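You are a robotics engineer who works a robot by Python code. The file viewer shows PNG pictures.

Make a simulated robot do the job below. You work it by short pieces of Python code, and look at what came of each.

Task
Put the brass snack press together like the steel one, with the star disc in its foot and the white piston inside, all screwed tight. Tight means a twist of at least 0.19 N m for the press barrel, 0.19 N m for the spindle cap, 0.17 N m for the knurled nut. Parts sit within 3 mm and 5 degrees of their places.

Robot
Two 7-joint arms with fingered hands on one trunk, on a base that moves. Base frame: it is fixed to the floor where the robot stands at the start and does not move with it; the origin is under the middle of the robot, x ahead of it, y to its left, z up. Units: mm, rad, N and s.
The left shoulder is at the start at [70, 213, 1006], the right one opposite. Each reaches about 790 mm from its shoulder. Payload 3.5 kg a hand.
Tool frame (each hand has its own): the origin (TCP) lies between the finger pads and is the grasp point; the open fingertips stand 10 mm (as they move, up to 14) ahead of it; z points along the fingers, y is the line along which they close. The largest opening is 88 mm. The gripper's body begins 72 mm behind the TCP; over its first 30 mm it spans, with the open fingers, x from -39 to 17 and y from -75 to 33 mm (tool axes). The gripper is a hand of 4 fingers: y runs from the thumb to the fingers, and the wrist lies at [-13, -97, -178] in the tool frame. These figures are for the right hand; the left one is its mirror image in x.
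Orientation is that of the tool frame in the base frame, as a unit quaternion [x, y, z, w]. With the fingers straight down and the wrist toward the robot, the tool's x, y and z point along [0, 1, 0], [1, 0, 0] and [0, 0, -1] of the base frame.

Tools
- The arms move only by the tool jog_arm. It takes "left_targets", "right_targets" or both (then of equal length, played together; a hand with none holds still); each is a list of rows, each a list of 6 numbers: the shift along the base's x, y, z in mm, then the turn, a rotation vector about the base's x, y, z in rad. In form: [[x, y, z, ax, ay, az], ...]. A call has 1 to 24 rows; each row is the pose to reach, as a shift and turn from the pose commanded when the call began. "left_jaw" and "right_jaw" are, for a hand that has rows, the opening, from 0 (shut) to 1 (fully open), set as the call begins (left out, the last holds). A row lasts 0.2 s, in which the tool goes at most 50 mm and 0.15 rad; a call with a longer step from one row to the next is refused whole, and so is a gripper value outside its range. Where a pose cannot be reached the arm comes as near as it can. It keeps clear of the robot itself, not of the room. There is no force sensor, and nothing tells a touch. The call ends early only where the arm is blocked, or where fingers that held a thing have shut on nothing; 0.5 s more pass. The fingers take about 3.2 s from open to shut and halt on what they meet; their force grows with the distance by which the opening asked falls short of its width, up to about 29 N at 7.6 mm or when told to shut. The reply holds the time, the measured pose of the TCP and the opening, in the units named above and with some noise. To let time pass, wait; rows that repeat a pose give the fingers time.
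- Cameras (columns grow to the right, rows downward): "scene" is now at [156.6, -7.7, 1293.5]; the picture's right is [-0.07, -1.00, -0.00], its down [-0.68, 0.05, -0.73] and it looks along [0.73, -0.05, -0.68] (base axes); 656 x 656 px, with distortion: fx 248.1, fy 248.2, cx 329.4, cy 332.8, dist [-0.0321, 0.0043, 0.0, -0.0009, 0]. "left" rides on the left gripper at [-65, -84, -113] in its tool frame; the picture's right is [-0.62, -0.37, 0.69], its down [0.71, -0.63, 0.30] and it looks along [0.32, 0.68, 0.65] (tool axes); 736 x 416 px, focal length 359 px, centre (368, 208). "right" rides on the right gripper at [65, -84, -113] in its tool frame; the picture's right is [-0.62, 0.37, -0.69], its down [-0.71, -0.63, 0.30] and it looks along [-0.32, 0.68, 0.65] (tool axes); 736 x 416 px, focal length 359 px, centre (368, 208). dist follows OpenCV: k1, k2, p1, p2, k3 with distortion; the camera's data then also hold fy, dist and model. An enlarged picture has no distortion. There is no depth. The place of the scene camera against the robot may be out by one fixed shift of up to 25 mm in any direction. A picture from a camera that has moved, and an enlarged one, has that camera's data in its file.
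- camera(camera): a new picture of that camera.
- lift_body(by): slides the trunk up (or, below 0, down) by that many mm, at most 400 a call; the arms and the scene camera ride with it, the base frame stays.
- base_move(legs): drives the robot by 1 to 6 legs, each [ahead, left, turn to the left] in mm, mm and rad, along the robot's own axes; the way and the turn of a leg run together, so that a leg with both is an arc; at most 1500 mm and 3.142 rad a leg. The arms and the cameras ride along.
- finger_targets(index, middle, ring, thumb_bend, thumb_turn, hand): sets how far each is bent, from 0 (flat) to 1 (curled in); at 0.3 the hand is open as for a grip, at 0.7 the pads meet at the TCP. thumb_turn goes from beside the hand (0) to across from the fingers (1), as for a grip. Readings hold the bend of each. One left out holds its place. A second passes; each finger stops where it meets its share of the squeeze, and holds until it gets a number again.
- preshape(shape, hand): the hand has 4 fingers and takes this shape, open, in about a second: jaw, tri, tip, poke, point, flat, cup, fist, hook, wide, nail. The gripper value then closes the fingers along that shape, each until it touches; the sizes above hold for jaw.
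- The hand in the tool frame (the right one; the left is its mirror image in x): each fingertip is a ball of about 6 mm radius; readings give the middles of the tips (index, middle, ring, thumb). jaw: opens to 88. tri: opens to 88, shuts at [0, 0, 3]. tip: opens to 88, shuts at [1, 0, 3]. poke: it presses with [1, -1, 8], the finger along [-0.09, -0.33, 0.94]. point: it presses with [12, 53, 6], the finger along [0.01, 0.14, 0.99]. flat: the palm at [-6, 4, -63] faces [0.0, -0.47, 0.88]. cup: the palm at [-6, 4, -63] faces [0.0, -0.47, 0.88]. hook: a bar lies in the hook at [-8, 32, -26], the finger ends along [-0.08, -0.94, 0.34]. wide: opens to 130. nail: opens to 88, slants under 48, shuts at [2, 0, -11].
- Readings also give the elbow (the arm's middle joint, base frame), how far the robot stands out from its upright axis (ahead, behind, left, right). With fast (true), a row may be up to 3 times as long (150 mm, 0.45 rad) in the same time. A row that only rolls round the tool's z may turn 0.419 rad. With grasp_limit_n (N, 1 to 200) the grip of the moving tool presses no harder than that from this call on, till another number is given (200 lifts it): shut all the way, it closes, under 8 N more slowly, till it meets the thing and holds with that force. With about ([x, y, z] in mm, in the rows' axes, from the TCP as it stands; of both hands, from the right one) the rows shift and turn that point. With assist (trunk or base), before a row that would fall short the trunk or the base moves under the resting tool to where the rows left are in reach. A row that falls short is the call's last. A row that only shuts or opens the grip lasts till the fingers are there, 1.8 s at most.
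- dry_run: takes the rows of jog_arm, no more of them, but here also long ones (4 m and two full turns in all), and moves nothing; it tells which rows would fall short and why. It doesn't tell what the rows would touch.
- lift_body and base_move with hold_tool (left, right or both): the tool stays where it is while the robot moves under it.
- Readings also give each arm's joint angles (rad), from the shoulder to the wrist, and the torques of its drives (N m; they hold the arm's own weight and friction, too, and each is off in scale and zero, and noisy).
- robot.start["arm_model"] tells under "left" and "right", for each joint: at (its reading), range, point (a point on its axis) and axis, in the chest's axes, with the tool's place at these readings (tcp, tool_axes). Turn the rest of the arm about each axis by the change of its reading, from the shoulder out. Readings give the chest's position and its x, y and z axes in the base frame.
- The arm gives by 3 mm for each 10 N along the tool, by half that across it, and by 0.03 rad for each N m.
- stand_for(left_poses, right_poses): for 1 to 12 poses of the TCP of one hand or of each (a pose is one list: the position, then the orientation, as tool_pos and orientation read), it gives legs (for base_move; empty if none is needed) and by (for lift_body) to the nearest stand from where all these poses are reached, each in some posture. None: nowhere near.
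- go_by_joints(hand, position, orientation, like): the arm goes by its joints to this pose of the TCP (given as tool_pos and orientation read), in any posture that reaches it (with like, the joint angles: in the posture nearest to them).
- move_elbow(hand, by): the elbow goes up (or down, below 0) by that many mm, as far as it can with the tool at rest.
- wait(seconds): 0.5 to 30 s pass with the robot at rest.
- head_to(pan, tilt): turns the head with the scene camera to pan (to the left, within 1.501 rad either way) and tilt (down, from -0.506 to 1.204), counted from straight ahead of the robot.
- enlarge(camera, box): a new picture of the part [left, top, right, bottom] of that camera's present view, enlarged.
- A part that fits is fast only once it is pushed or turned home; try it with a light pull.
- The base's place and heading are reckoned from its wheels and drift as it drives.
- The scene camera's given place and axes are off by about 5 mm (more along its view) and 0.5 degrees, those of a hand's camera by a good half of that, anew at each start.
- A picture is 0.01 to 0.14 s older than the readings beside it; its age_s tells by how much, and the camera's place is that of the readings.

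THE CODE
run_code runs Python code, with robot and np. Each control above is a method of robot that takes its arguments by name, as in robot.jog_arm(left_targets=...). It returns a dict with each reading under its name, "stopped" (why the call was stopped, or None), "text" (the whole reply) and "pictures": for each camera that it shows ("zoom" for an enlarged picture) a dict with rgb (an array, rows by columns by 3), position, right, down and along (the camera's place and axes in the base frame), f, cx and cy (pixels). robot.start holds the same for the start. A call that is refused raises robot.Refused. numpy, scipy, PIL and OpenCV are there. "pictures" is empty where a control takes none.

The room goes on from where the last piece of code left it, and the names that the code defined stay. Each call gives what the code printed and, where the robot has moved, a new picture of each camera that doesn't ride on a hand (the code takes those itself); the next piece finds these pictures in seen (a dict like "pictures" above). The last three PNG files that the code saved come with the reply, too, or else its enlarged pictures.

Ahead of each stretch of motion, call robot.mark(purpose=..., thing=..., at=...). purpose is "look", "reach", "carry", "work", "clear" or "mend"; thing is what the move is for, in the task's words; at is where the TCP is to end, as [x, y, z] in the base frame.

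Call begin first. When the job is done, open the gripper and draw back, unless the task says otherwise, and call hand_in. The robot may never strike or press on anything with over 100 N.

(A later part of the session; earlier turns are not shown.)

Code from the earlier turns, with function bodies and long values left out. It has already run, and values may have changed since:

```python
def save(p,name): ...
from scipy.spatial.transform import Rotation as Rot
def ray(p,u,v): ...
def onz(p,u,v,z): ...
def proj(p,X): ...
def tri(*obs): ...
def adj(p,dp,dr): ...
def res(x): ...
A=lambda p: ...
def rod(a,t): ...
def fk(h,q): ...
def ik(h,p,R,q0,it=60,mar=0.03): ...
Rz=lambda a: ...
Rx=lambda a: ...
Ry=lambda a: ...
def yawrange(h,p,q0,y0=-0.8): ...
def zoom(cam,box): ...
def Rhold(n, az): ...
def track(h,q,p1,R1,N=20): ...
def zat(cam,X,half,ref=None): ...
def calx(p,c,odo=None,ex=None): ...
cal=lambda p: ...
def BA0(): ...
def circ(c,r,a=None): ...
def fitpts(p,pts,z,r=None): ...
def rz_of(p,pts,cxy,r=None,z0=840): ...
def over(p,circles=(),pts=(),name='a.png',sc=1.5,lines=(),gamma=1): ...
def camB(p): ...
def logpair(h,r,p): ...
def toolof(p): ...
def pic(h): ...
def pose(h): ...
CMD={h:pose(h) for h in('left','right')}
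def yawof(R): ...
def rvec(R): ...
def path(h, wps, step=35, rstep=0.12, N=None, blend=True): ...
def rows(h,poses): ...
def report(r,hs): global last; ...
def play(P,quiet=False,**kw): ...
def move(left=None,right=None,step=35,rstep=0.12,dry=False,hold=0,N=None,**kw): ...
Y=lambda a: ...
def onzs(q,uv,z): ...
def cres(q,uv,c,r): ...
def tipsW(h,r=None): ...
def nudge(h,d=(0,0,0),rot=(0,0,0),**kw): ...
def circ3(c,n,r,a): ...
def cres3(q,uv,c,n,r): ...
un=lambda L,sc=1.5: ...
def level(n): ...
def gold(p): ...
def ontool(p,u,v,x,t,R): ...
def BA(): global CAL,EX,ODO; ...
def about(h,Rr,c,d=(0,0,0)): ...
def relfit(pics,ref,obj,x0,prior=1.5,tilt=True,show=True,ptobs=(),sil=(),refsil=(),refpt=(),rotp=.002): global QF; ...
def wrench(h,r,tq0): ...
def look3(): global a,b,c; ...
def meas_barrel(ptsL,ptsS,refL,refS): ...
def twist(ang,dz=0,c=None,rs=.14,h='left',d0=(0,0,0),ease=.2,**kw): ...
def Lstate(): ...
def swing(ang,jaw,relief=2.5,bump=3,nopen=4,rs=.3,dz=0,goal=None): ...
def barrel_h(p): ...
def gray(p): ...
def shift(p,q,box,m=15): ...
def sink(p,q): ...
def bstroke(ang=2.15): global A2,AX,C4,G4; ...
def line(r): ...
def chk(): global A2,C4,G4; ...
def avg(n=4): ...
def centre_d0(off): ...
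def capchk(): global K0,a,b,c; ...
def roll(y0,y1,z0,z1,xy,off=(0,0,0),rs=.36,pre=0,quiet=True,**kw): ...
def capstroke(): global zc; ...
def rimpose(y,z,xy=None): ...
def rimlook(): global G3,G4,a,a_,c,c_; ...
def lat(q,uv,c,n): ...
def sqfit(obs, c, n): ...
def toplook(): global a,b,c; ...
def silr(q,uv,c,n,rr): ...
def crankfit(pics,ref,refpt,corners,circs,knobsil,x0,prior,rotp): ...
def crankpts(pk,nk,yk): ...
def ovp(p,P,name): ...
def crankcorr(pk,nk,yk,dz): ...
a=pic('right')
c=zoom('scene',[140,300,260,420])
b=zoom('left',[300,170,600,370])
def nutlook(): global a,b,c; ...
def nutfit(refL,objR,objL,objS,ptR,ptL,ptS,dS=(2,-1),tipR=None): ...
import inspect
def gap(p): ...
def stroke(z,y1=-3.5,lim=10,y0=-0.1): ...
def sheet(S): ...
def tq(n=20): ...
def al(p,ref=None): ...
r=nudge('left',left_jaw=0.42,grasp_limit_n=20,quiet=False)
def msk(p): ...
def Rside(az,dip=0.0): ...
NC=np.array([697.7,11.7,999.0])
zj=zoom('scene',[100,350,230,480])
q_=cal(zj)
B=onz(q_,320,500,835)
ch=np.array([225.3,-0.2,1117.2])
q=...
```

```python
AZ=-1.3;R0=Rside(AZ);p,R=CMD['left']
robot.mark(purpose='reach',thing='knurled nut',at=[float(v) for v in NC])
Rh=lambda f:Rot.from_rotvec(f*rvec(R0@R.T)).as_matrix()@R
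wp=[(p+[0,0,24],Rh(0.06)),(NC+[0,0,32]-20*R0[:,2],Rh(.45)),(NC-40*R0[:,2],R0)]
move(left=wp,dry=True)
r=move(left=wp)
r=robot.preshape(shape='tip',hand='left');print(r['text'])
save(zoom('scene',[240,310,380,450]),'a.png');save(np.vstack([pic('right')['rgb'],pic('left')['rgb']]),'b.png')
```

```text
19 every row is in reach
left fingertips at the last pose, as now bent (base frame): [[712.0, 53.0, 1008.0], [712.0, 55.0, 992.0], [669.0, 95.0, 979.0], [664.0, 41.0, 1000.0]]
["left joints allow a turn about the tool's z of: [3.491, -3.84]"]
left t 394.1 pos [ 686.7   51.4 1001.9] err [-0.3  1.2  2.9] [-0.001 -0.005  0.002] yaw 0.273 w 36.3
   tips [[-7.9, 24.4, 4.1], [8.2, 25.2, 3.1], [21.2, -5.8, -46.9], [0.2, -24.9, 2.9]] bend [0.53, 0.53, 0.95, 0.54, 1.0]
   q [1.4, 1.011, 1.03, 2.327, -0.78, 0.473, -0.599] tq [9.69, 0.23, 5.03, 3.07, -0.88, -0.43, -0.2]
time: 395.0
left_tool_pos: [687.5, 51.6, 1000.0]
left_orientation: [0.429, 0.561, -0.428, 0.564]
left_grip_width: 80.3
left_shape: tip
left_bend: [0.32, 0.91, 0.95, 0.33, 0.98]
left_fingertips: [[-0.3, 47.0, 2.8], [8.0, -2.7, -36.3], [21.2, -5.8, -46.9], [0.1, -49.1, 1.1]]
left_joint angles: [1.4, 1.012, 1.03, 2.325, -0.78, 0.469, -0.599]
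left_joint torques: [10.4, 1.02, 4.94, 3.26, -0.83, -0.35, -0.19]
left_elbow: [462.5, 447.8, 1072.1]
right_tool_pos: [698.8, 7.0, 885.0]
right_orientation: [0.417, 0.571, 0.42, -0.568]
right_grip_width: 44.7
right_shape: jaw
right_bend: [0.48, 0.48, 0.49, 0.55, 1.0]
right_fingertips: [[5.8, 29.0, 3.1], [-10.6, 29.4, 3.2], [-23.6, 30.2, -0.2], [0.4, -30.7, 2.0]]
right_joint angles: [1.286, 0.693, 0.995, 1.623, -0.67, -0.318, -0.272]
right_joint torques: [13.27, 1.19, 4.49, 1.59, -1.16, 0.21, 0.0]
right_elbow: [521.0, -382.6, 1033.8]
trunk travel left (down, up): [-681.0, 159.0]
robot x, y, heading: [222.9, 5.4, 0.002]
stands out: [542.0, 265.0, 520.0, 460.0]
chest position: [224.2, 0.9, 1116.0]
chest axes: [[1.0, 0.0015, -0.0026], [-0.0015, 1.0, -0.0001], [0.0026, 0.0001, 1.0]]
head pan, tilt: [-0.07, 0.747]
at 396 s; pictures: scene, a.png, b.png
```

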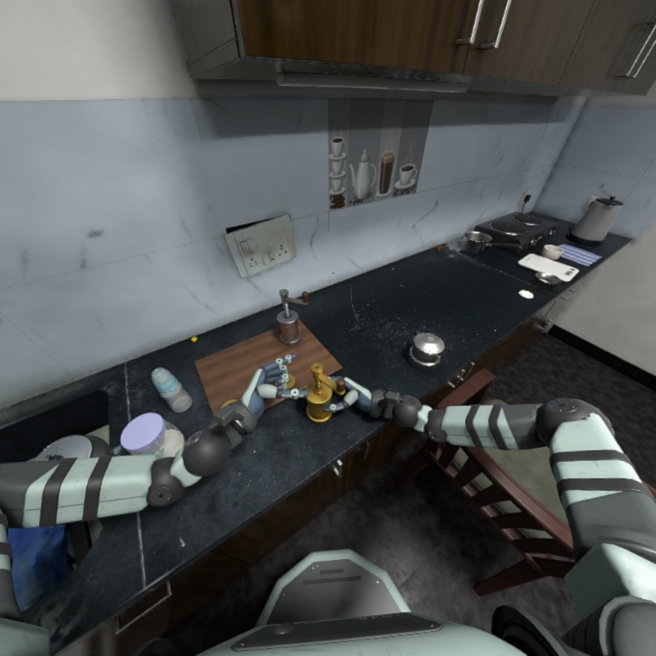

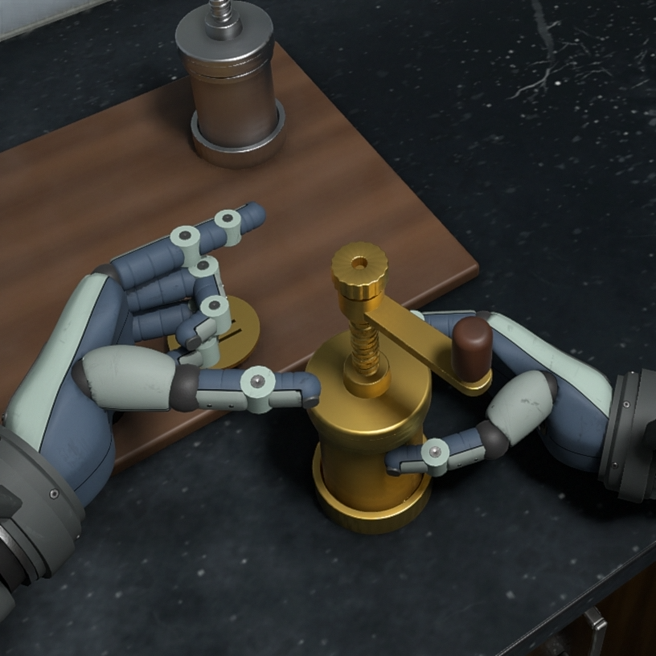

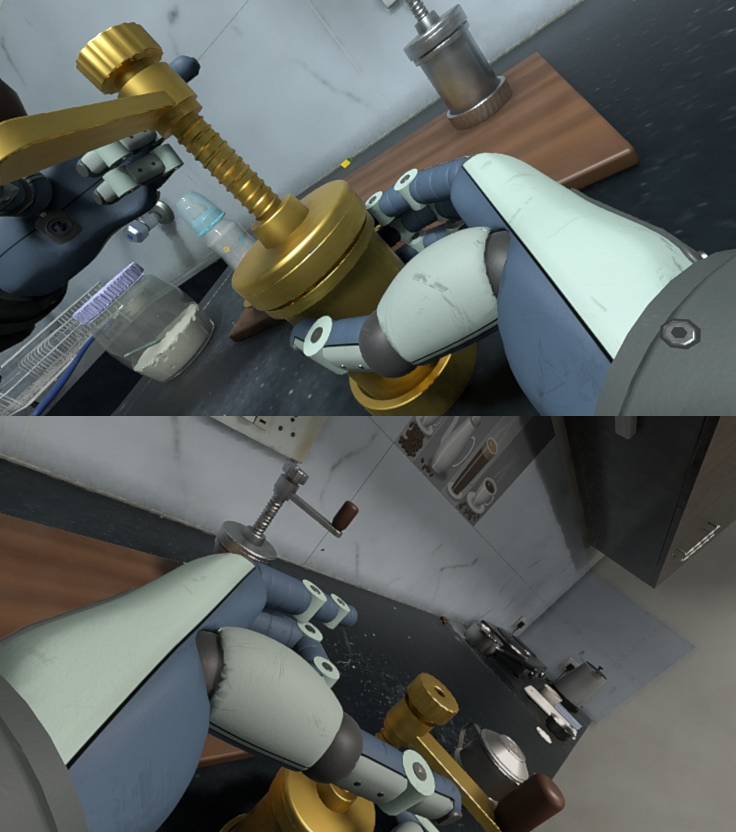

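```python
r=move(left=[(NC-1.0*R0[:,2]+[0,-1,-1],R0)],N=8,left_jaw=0.45);line(r)
def sidelook():
    global a,b,c
    a=zoom('right',[20,0,240,124]);b=zoom('left',[290,200,510,324]);c=zoom('scene',[290,342,342,394])
    save(np.vstack([a['rgb'],b['rgb']]),'a.png');save(c,'c.png')
sidelook();print(tipsW('left'))
```

```text
["left joints allow a turn about the tool's z of: [3.491, -3.84]"]
left t 399.9 pos [ 697.5   11.7 1000.4] err [0.1 0.1 2.4] [-0.    -0.005  0.001] yaw 0.271 w 39.7
   tips [[-0.4, 25.6, 2.7], [7.5, -2.7, -39.1], [21.2, -5.8, -46.9], [0.0, -27.5, 1.7]] bend [0.52, 0.93, 0.95, 0.51, 1.0]
   q [1.354, 0.86, 1.1, 2.265, -0.799, 0.572, -0.621] tq [10.59, 0.33, 5.12, 2.91, -0.91, -0.46, -0.24]
yaw 0.27 L tq [10.59, 0.33, 5.12, 2.91, -0.91, -0.46, -0.24] x [-0.4  7.5  0. ] w 39.7 | R [-23.6  30.2  -0.2] [  0.4 -30.7   2. ] [-1.38, 0.11, 0.02]
[[ 722.927   15.983 1000.89 ]
 [ 684.493   48.66   992.794]
 [ 679.482   55.34   979.068]
 [ 671.507    2.706 1000.241]]
at 400 s; pictures: scene, a.png, c.png
```

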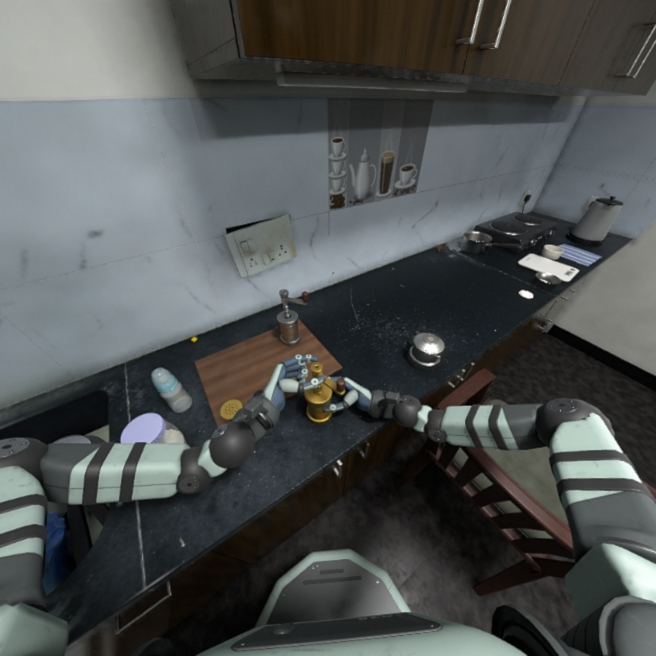

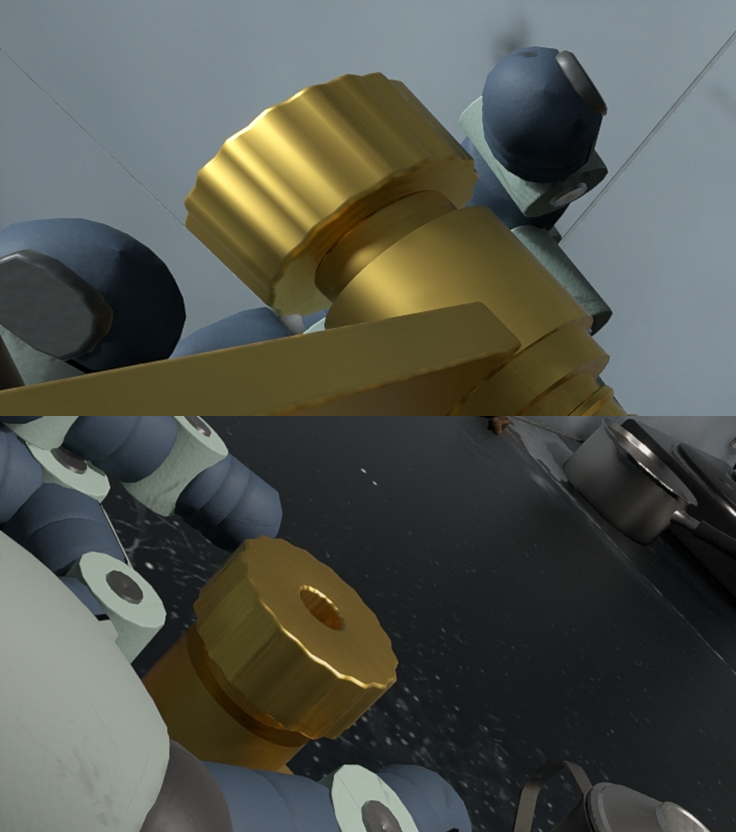

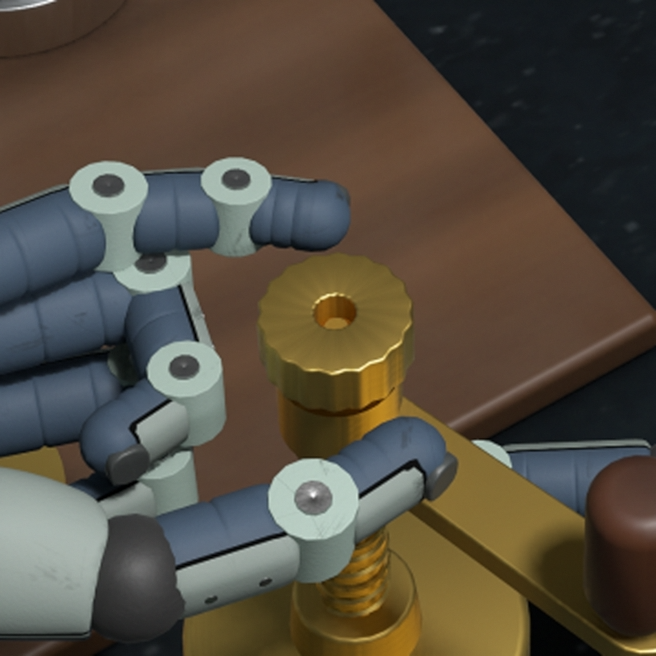

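```python
A_,B_,C_=cal(a),cal(b),cal(c)
I=tri((A_,543,110),(C_,317,214));T=tri((A_,108,297),(C_,405,460));K=tri((A_,333,190),(C_,337,329))
print(I,T,K)
print((I[0]-K[0])@R0,(T[0]-K[0])@R0)
Nt=tri((B_,322,608-416),(C_,335,312));print(Nt,pose('left')[0],(Nt[0]-pose('left')[0])@R0)
I2=tri((B_,245,515-416),(C_,317,214));T2=tri((B_,425,810-416),(C_,405,460));print((I2[0]-Nt[0])@R0,(T2[0]-Nt[0])@R0)
```

```text
(array([723.098,  15.609, 999.937]), [0.5, 0.5]) (array([672.556,   2.495, 999.485]), [0.3, 0.3]) (array([ 697.18 ,   12.567, 1001.885]), [0.0, 0.0])
[ 1.948 25.788  4.002] [  2.4   -26.421   3.118]
(array([ 697.098,   12.744, 1006.517]), [0.1, 0.1]) [ 697.543   11.718 1000.367] [-6.15  -0.155 -1.107]
[ 5.671 25.277  4.464] [  2.786 -28.6     2.294]
at 400 s; pictures: none, as the robot has not moved
```

```python
aI,bI,cI=a,b,c
L0=np.array(r['left_joint torques'])
p=CMD['left'][0]+[0,0,2.0]-1.8*R0[:,2]
r=move(left=[(p,R0)],N=2,hold=5,left_jaw=0,grasp_limit_n=200);line(r)
r=robot.wait(seconds=.5);line(r);print(r['left_fingertips'],r['left_bend'])
sidelook()
```

```text
["left joints allow a turn about the tool's z of: [3.491, -3.84]"]
left t 401.8 pos [ 698.    12.6 1002.5] err [ 1.  -0.8  2.5] [ 0.002 -0.004 -0.   ] yaw 0.271 w 14.7
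   tips [[-1.8, 3.8, 0.1], [5.7, 0.4, -49.3], [21.2, -6.3, -51.6], [-2.1, -8.2, 0.0]] bend [0.72, 1.0, 0.99, 0.63, 1.0]
   q [1.365, 0.864, 1.101, 2.267, -0.787, 0.576, -0.611] tq [10.88, 1.28, 4.95, 3.1, -1.02, -0.28, -0.14]
yaw 0.27 L tq [10.88, 1.28, 4.95, 3.1, -1.02, -0.28, -0.14] x [-1.8  5.7 -2.1] w 14.7 | R [-23.6  30.2  -0.2] [  1.4 -28.7   1.4] [-0.86, 0.67, -0.03]
yaw 0.27 L tq [10.78, 1.78, 5.02, 3.35, -1.12, -0.26, -0.13] x [-1.8  7.3 -2.1] w 14.3 | R [-23.6  30.2  -0.2] [  1.4 -28.7   1.4] [-0.82, 0.59, -0.02]
[[-1.8, 3.8, 0.1], [7.3, -0.2, -49.0], [20.5, -4.9, -54.2], [-2.1, -8.2, 0.0]] [0.72, 1.0, 1.0, 0.63, 1.0]
at 402 s; pictures: scene, a.png, c.png
```

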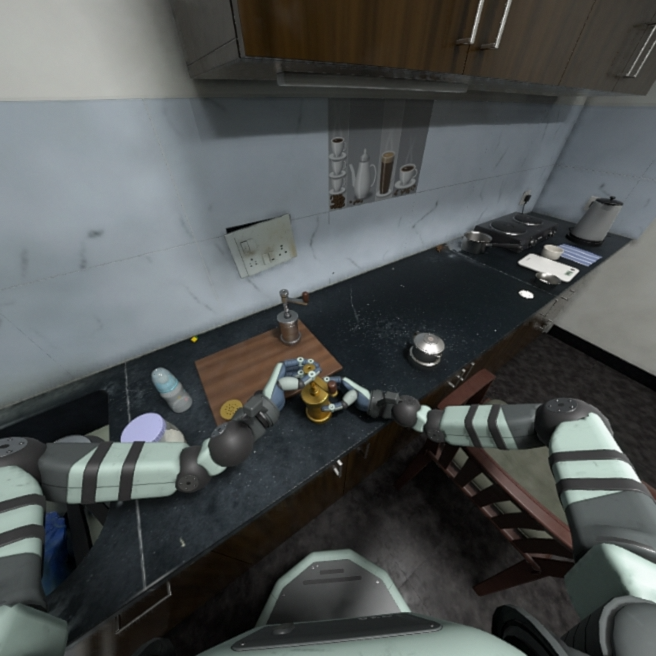

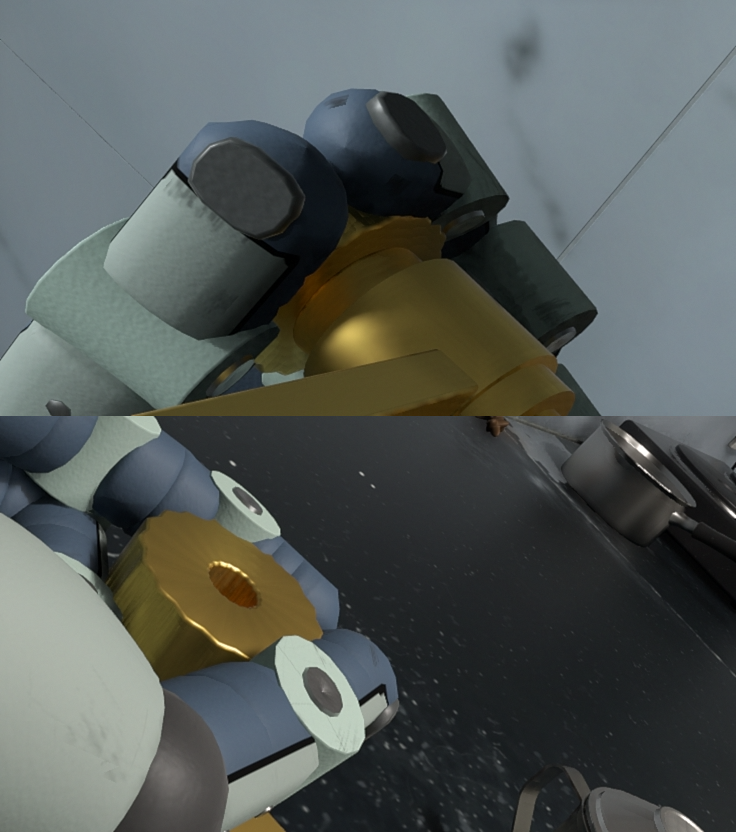

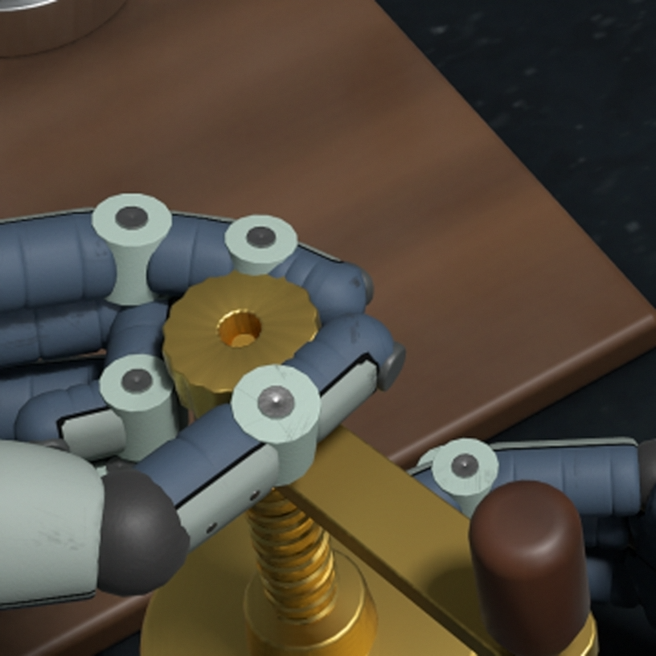

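```python
aE,bE,cE=a,b,c;rE=r
wE=zoom('scene',[280,345,370,435])
robot.mark(purpose='mend',thing='knurled nut',at=[float(v) for v in CMD['left'][0]])
r=nudge('left',left_jaw=0.38,grasp_limit_n=8);line(r);print(r['right_fingertips'])
sidelook()
save(np.hstack([wE['rgb'],zoom('scene',[280,345,370,435])['rgb']]),'b.png')
```

```text
["left joints allow a turn about the tool's z of: [3.491, -3.84]"]
left t 403.8 pos [ 697.9   13.2 1002.4] err [ 1.  -0.2  2.4] [ 0.    -0.004 -0.   ] yaw 0.271 w 36.1
   tips [[0.3, 22.9, 2.8], [7.2, -2.8, -40.6], [21.0, -7.0, -46.6], [-0.1, -24.3, 2.8]] bend [0.54, 0.93, 0.95, 0.53, 1.0]
   q [1.365, 0.869, 1.1, 2.271, -0.789, 0.572, -0.613] tq [10.62, 0.63, 5.16, 3.22, -0.84, -0.38, -0.22]
yaw 0.27 L tq [10.62, 0.63, 5.16, 3.22, -0.84, -0.38, -0.22] x [ 0.3  7.2 -0.1] w 36.1 | R [-23.6  30.2  -0.2] [ -0.2 -29.    3.4] [-1.36, -0.24, -0.07]
[[4.8, 30.0, 3.1], [-8.8, 30.6, 3.9], [-23.6, 30.2, -0.2], [-0.2, -29.0, 3.4]]
at 404 s; pictures: scene, a.png, c.png, b.png
```

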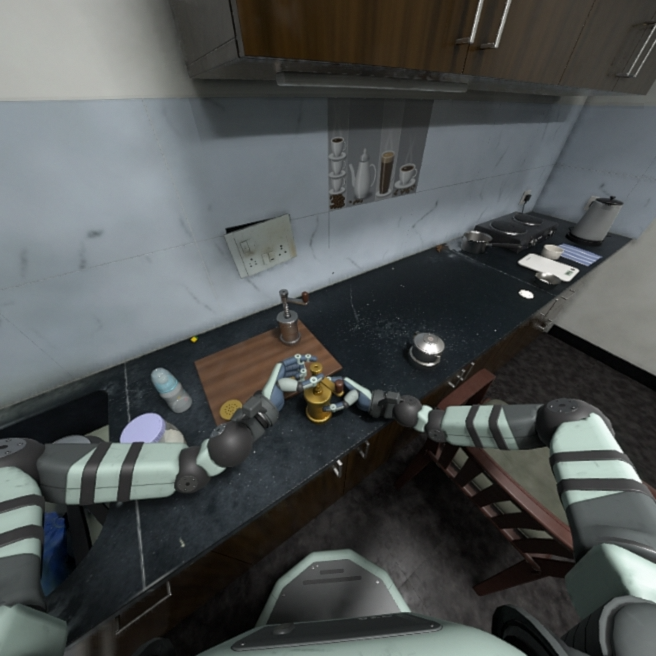

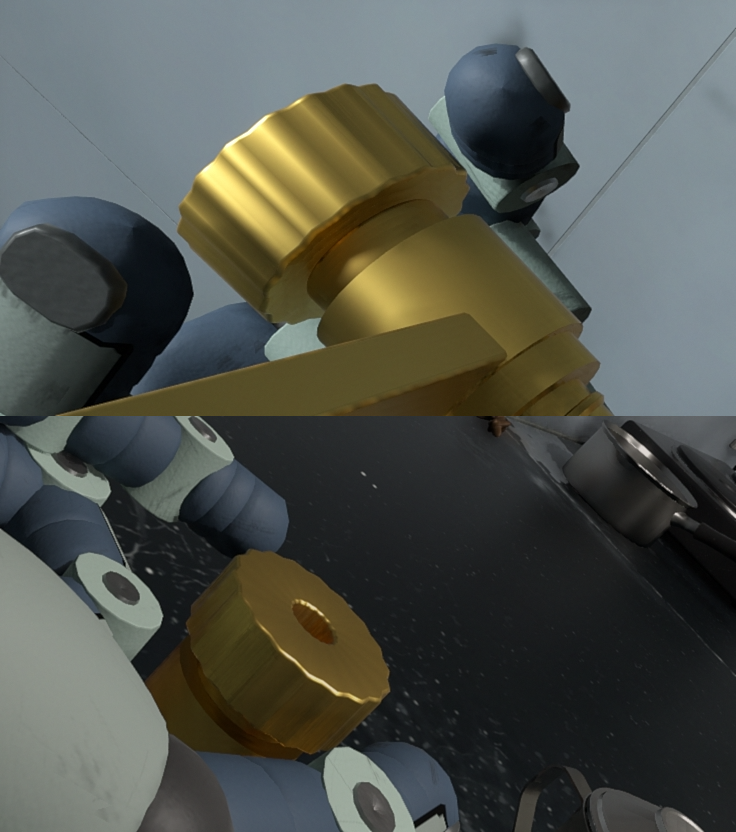

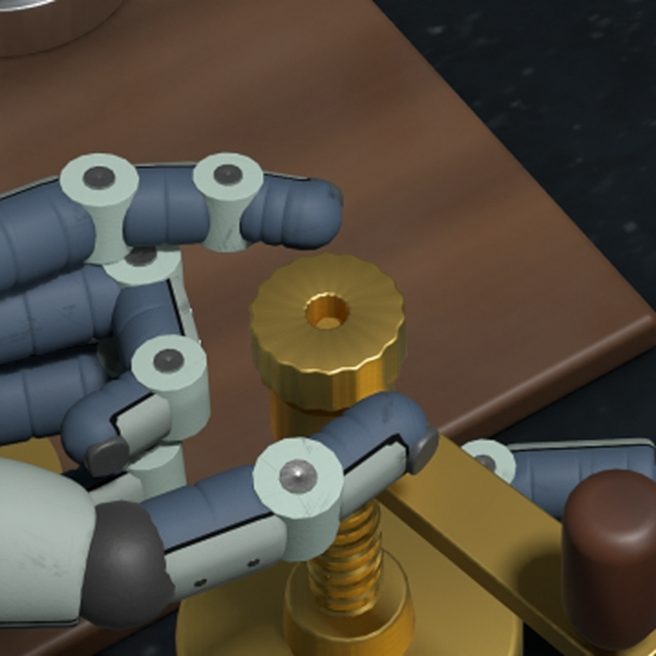

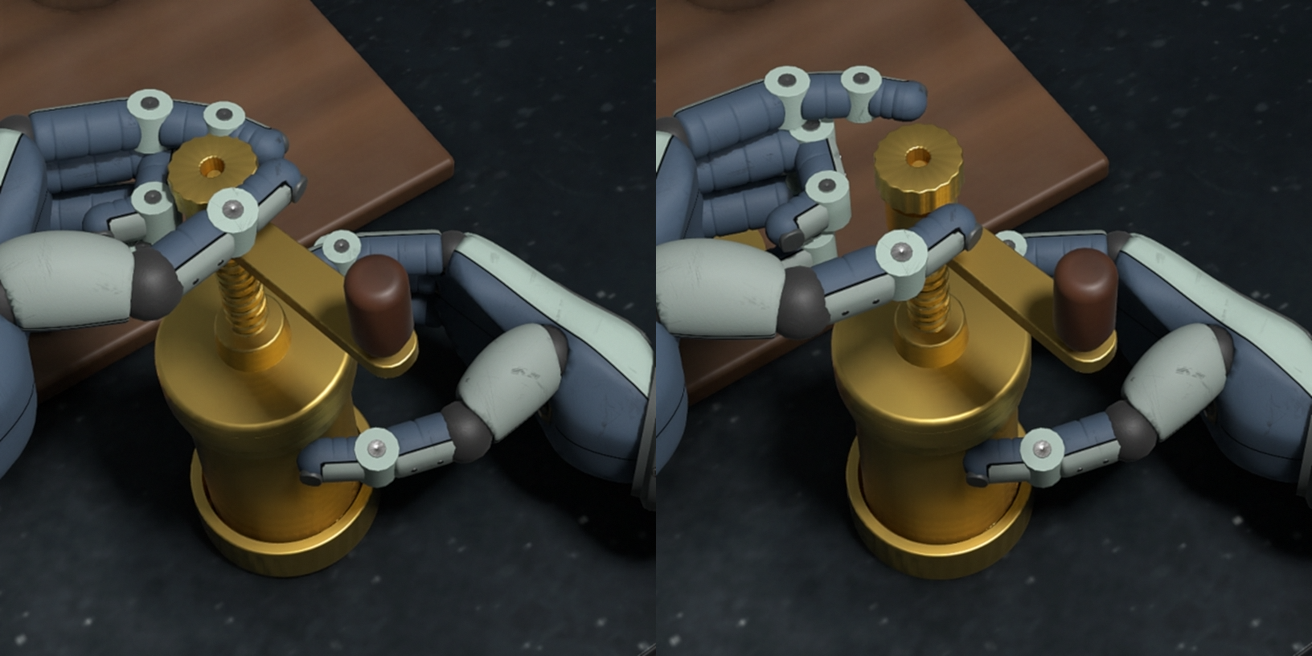

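```python
aI,bI,cI=a,b,c;rI=r
p=CMD['left'][0]-4.2*R0[:,2]-0.3*R0[:,1]
robot.mark(purpose='reach',thing='knurled nut',at=[float(v) for v in p])
r=move(left=[(p,R0)],N=1);sidelook();aJ,bJ,cJ=a,b,c;rJ=r
r=nudge('left',left_jaw=0,grasp_limit_n=8);line(r)
sidelook();S=[(8,a,b,c,r)]
save(np.hstack([cJ['rgb'],c['rgb']]),'c.png')
```

```text
["left joints allow a turn about the tool's z of: [3.491, -3.84]"]
left t 404.5 pos [ 696.2   17.6 1001. ] err [0.7 0.2 1. ] [-0.    -0.003 -0.001] yaw 0.27 w 36.0
   tips [[0.3, 22.9, 2.8], [7.2, -2.8, -40.6], [21.0, -7.0, -46.6], [-0.1, -24.3, 2.8]] bend [0.54, 0.93, 0.95, 0.53, 1.0]
   q [1.365, 0.885, 1.093, 2.279, -0.791, 0.562, -0.614] tq [11.4, 1.19, 5.19, 3.5, -0.74, -0.3, -0.2]
["left joints allow a turn about the tool's z of: [3.491, -3.84]"]
left t 406.2 pos [ 696.4   17.5 1000.9] err [0.9 0.1 0.9] [ 0.    -0.003 -0.001] yaw 0.269 w 18.9
   tips [[-1.5, 15.6, 3.9], [6.9, -2.9, -44.3], [21.1, -5.8, -50.1], [0.6, -14.4, 2.6]] bend [0.6, 0.97, 0.98, 0.61, 1.0]
   q [1.365, 0.885, 1.093, 2.279, -0.791, 0.562, -0.614] tq [11.15, 1.02, 5.21, 3.64, -0.81, -0.48, -0.2]
yaw 0.27 L tq [11.15, 1.02, 5.21, 3.64, -0.81, -0.48, -0.2] x [-1.5  6.9  0.6] w 18.9 | R [-23.6  30.2  -0.2] [ -0.2 -29.    3.4] [-1.43, -0.38, -0.06]
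at 406 s; pictures: scene, a.png, c.png
```

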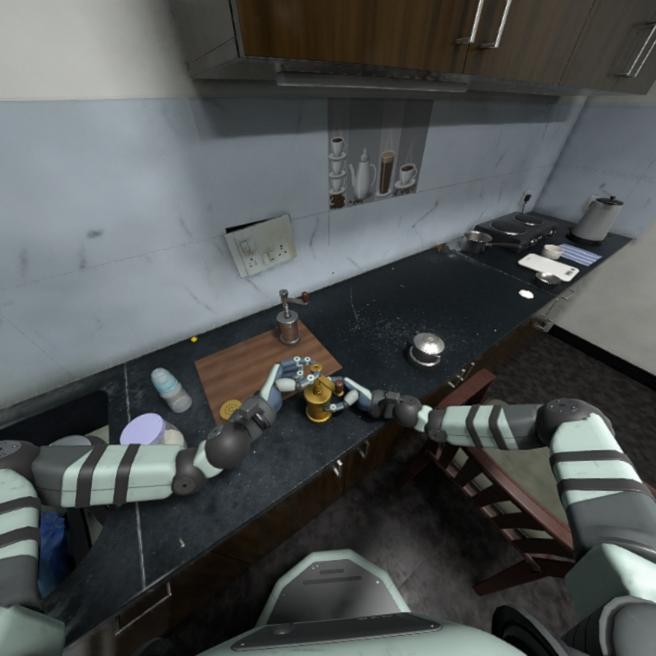

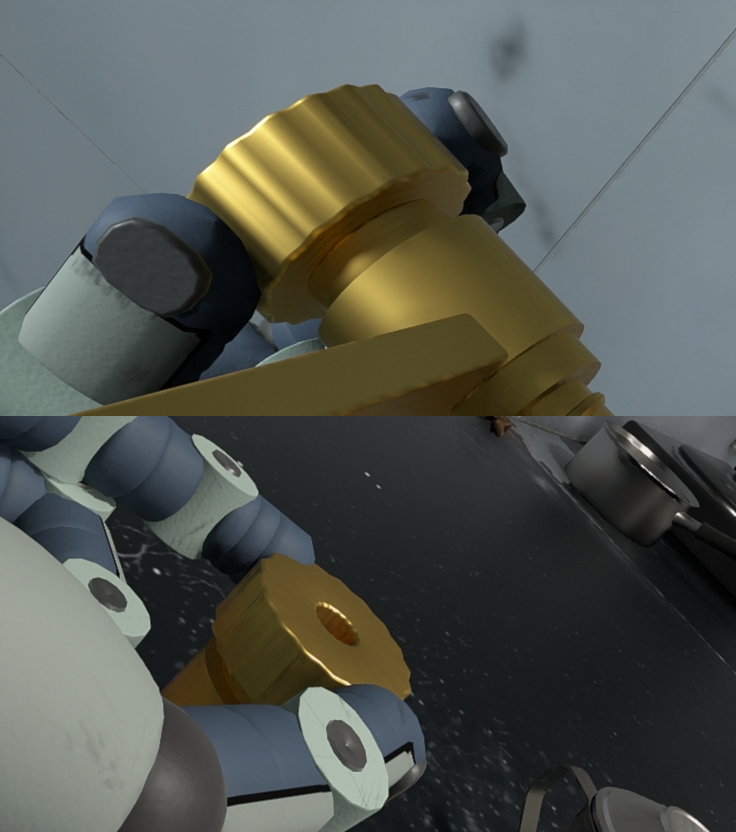

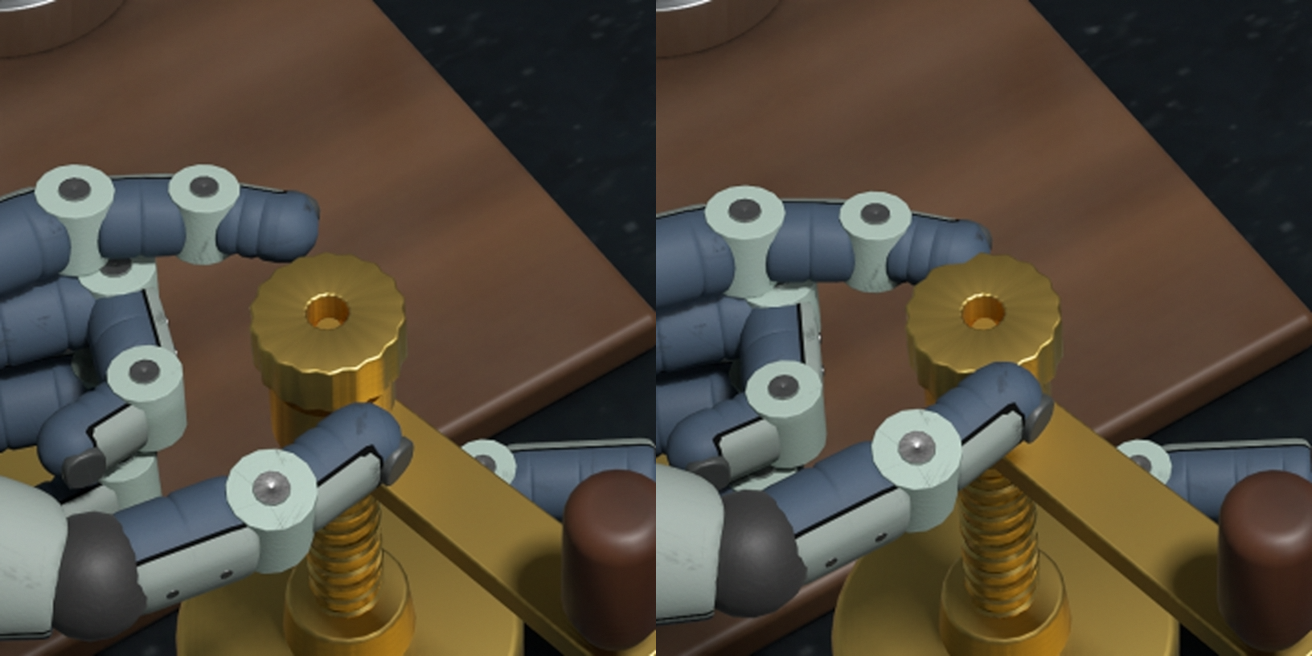

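```python
def line2(r):
    T=np.array(r['left_fingertips']);print('L tq',r['left_joint torques'],'I',T[0],'T',T[3],'w',r['left_grip_width'],'| R',r['right_joint torques'])
def fine():
    global a,b,c
    a=zoom('right',[20,0,240,124]);b=zoom('left',[330,215,450,283]);c=zoom('scene',[298,350,346,398])
def sheet2(S):
    save(np.vstack([np.hstack([s[1]['rgb'][40:400,100:620],s[2]['rgb'][40:400,100:600],s[3]['rgb'][130:490,130:656]]) for s in S]),'a.png')
robot.mark(purpose='work',thing='knurled nut',at=[float(v) for v in CMD['left'][0]])
line2(rJ);line2(r);fine();S=[(0,a,b,c,r)]
r=nudge('left',left_jaw=0,grasp_limit_n=13,quiet=True);line2(r);fine();S.append((0,a,b,c,r))
cN=CMD['left'][0]+3.0*CMD['left'][1][:,2]
T=np.array(r['left_fingertips'])
if T[0,1]-T[3,1]>24:
    for i in range(2):
        r=twist(-0.14,0,cN,rs=.145,ease=0,quiet=True);line2(r);fine();S.append((-.14*(i+1),a,b,c,r))
sheet2(S)
```

```text
L tq [11.4, 1.19, 5.19, 3.5, -0.74, -0.3, -0.2] I [ 0.3 22.9  2.8] T [ -0.1 -24.3   2.8] w 36.0 | R [13.68, -0.53, 5.0, 2.91, -1.38, -0.24, -0.03]
L tq [11.15, 1.02, 5.21, 3.64, -0.81, -0.48, -0.2] I [-1.5 15.6  3.9] T [  0.6 -14.4   2.6] w 18.9 | R [13.58, -0.14, 4.88, 3.06, -1.43, -0.38, -0.06]
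L tq [10.48, 0.32, 4.95, 3.28, -0.7, -0.34, -0.21] I [ 0.1 15.5  3.6] T [  0.6 -14.4   2.6] w 19.1 | R [13.17, -0.42, 4.68, 2.93, -1.35, -0.27, -0.1]
L tq [11.11, 0.7, 4.72, 3.22, -0.47, -0.39, -0.21] I [ 0.1 15.5  3.6] T [  0.6 -14.4   2.6] w 19.1 | R [13.16, -0.09, 4.87, 3.15, -1.25, -0.19, -0.06]
L tq [10.66, -0.03, 4.2, 2.83, -0.1, -0.55, -0.23] I [ 0.1 15.5  3.6] T [  0.6 -14.4   2.6] w 19.1 | R [13.31, -0.2, 4.64, 2.74, -1.18, -0.23, -0.01]
at 408 s; pictures: scene, a.png
```

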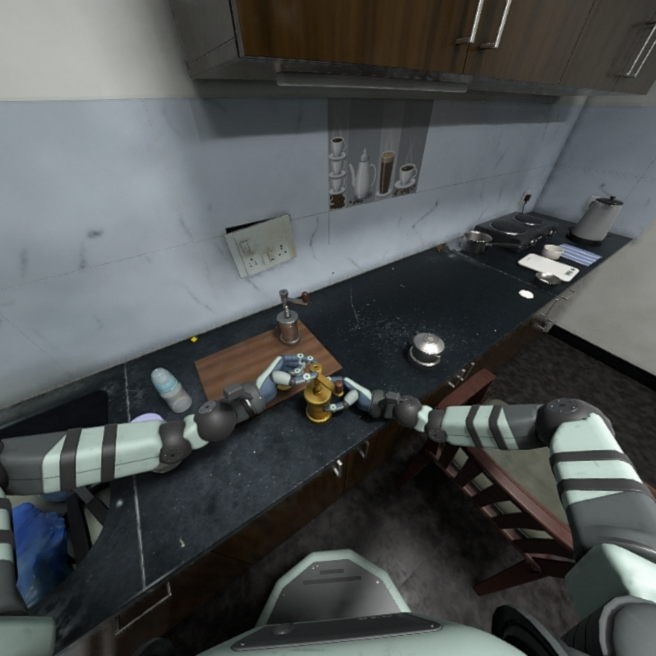

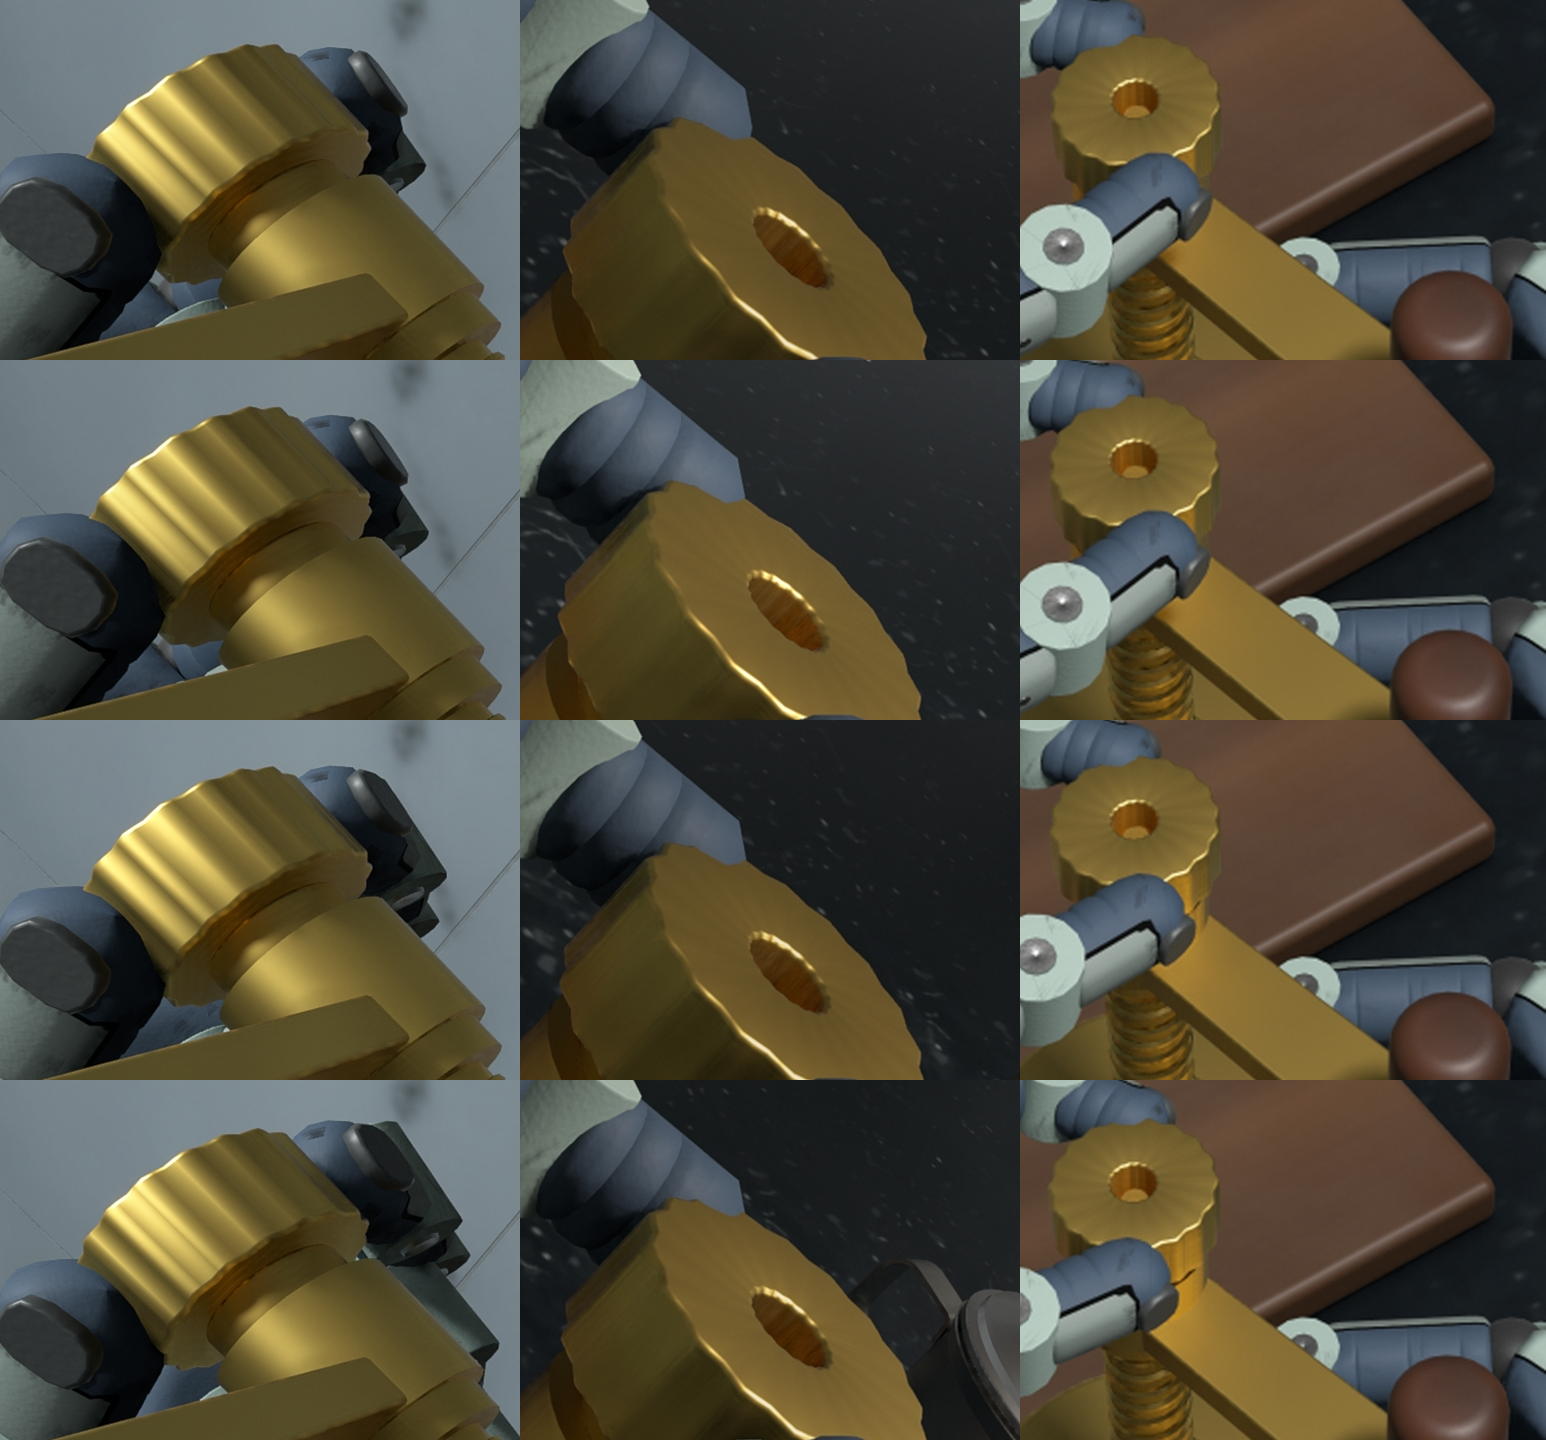

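```python
def trk(s0,s1):
    return 'nut L',shift(s0[2],s1[2],(325,240,425,335),30),'edge',shift(s0[2],s1[2],(225,150,330,200),30),'| nut S',shift(s0[3],s1[3],(215,200,278,255),30),'knob',shift(s0[3],s1[3],(500,395,625,480),40)
S0=S[1];ang=-.28;S=S[-1:]
print(trk(S0,S[-1]))
for i in range(4):
    r=twist(-0.14,0,cN,rs=.145,ease=0,quiet=True);ang-=.14;line2(r);fine();S.append((ang,a,b,c,r));t=trk(S0,S[-1]);print(t)
    if np.hypot(*t[-1][:2])>12 or np.hypot(*t[5][:2])>15:break
sheet2(S[-4:])
```

```text
('nut L', array([ 1.86, -4.82,  0.95]), 'edge', array([ 0.8 , -2.22,  0.91]), '| nut S', array([-1.69,  3.82,  0.93]), 'knob', array([-2.67,  5.67,  0.97]))
L tq [11.04, -0.68, 4.46, 2.82, -0.19, -0.57, -0.25] I [ 0.1 15.5  3.6] T [  0.6 -14.4   2.6] w 19.1 | R [13.56, 0.26, 4.27, 2.9, -1.09, 0.0, -0.08]
('nut L', array([ 0.99, -5.91,  0.91]), 'edge', array([ 0.31, -4.47,  0.83]), '| nut S', array([-0.24,  3.12,  0.98]), 'knob', array([-2.41,  4.74,  0.98]))
L tq [10.92, -0.16, 5.27, 2.47, -0.58, -0.4, -0.23] I [ 0.1 15.5  3.6] T [  0.6 -14.4   2.6] w 19.1 | R [13.41, 0.09, 4.35, 3.01, -1.16, -0.24, -0.1]
('nut L', array([ 1.8 , -5.91,  0.85]), 'edge', array([ 0.14, -5.  ,  0.72]), '| nut S', array([-0.61,  3.35,  0.92]), 'knob', array([-3.44,  4.36,  0.97]))
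L tq [12.74, -0.71, 5.02, 2.18, -0.39, -0.32, -0.23] I [ 0.1 15.5  3.6] T [  0.6 -14.4   2.6] w 19.1 | R [13.19, -0.08, 4.41, 2.6, -1.16, -0.29, -0.08]
('nut L', array([ 3.3 , -6.21,  0.81]), 'edge', array([-11.83,  16.71,   0.51]), '| nut S', array([-3.08,  4.15,  0.97]), 'knob', array([-5.23,  4.66,  0.96]))
L tq [13.75, 0.01, 5.21, 1.86, -0.54, -0.31, -0.29] I [ 0.1 15.5  3.6] T [  0.6 -14.4   2.6] w 19.1 | R [13.41, -0.05, 4.44, 2.55, -1.15, -0.27, -0.06]
('nut L', array([ 1.01, -4.95,  0.8 ]), 'edge', array([ 0.07, -3.62,  0.57]), '| nut S', array([-2.47,  4.11,  0.96]), 'knob', array([-6.03,  5.16,  0.96]))
at 411 s; pictures: scene, a.png
```

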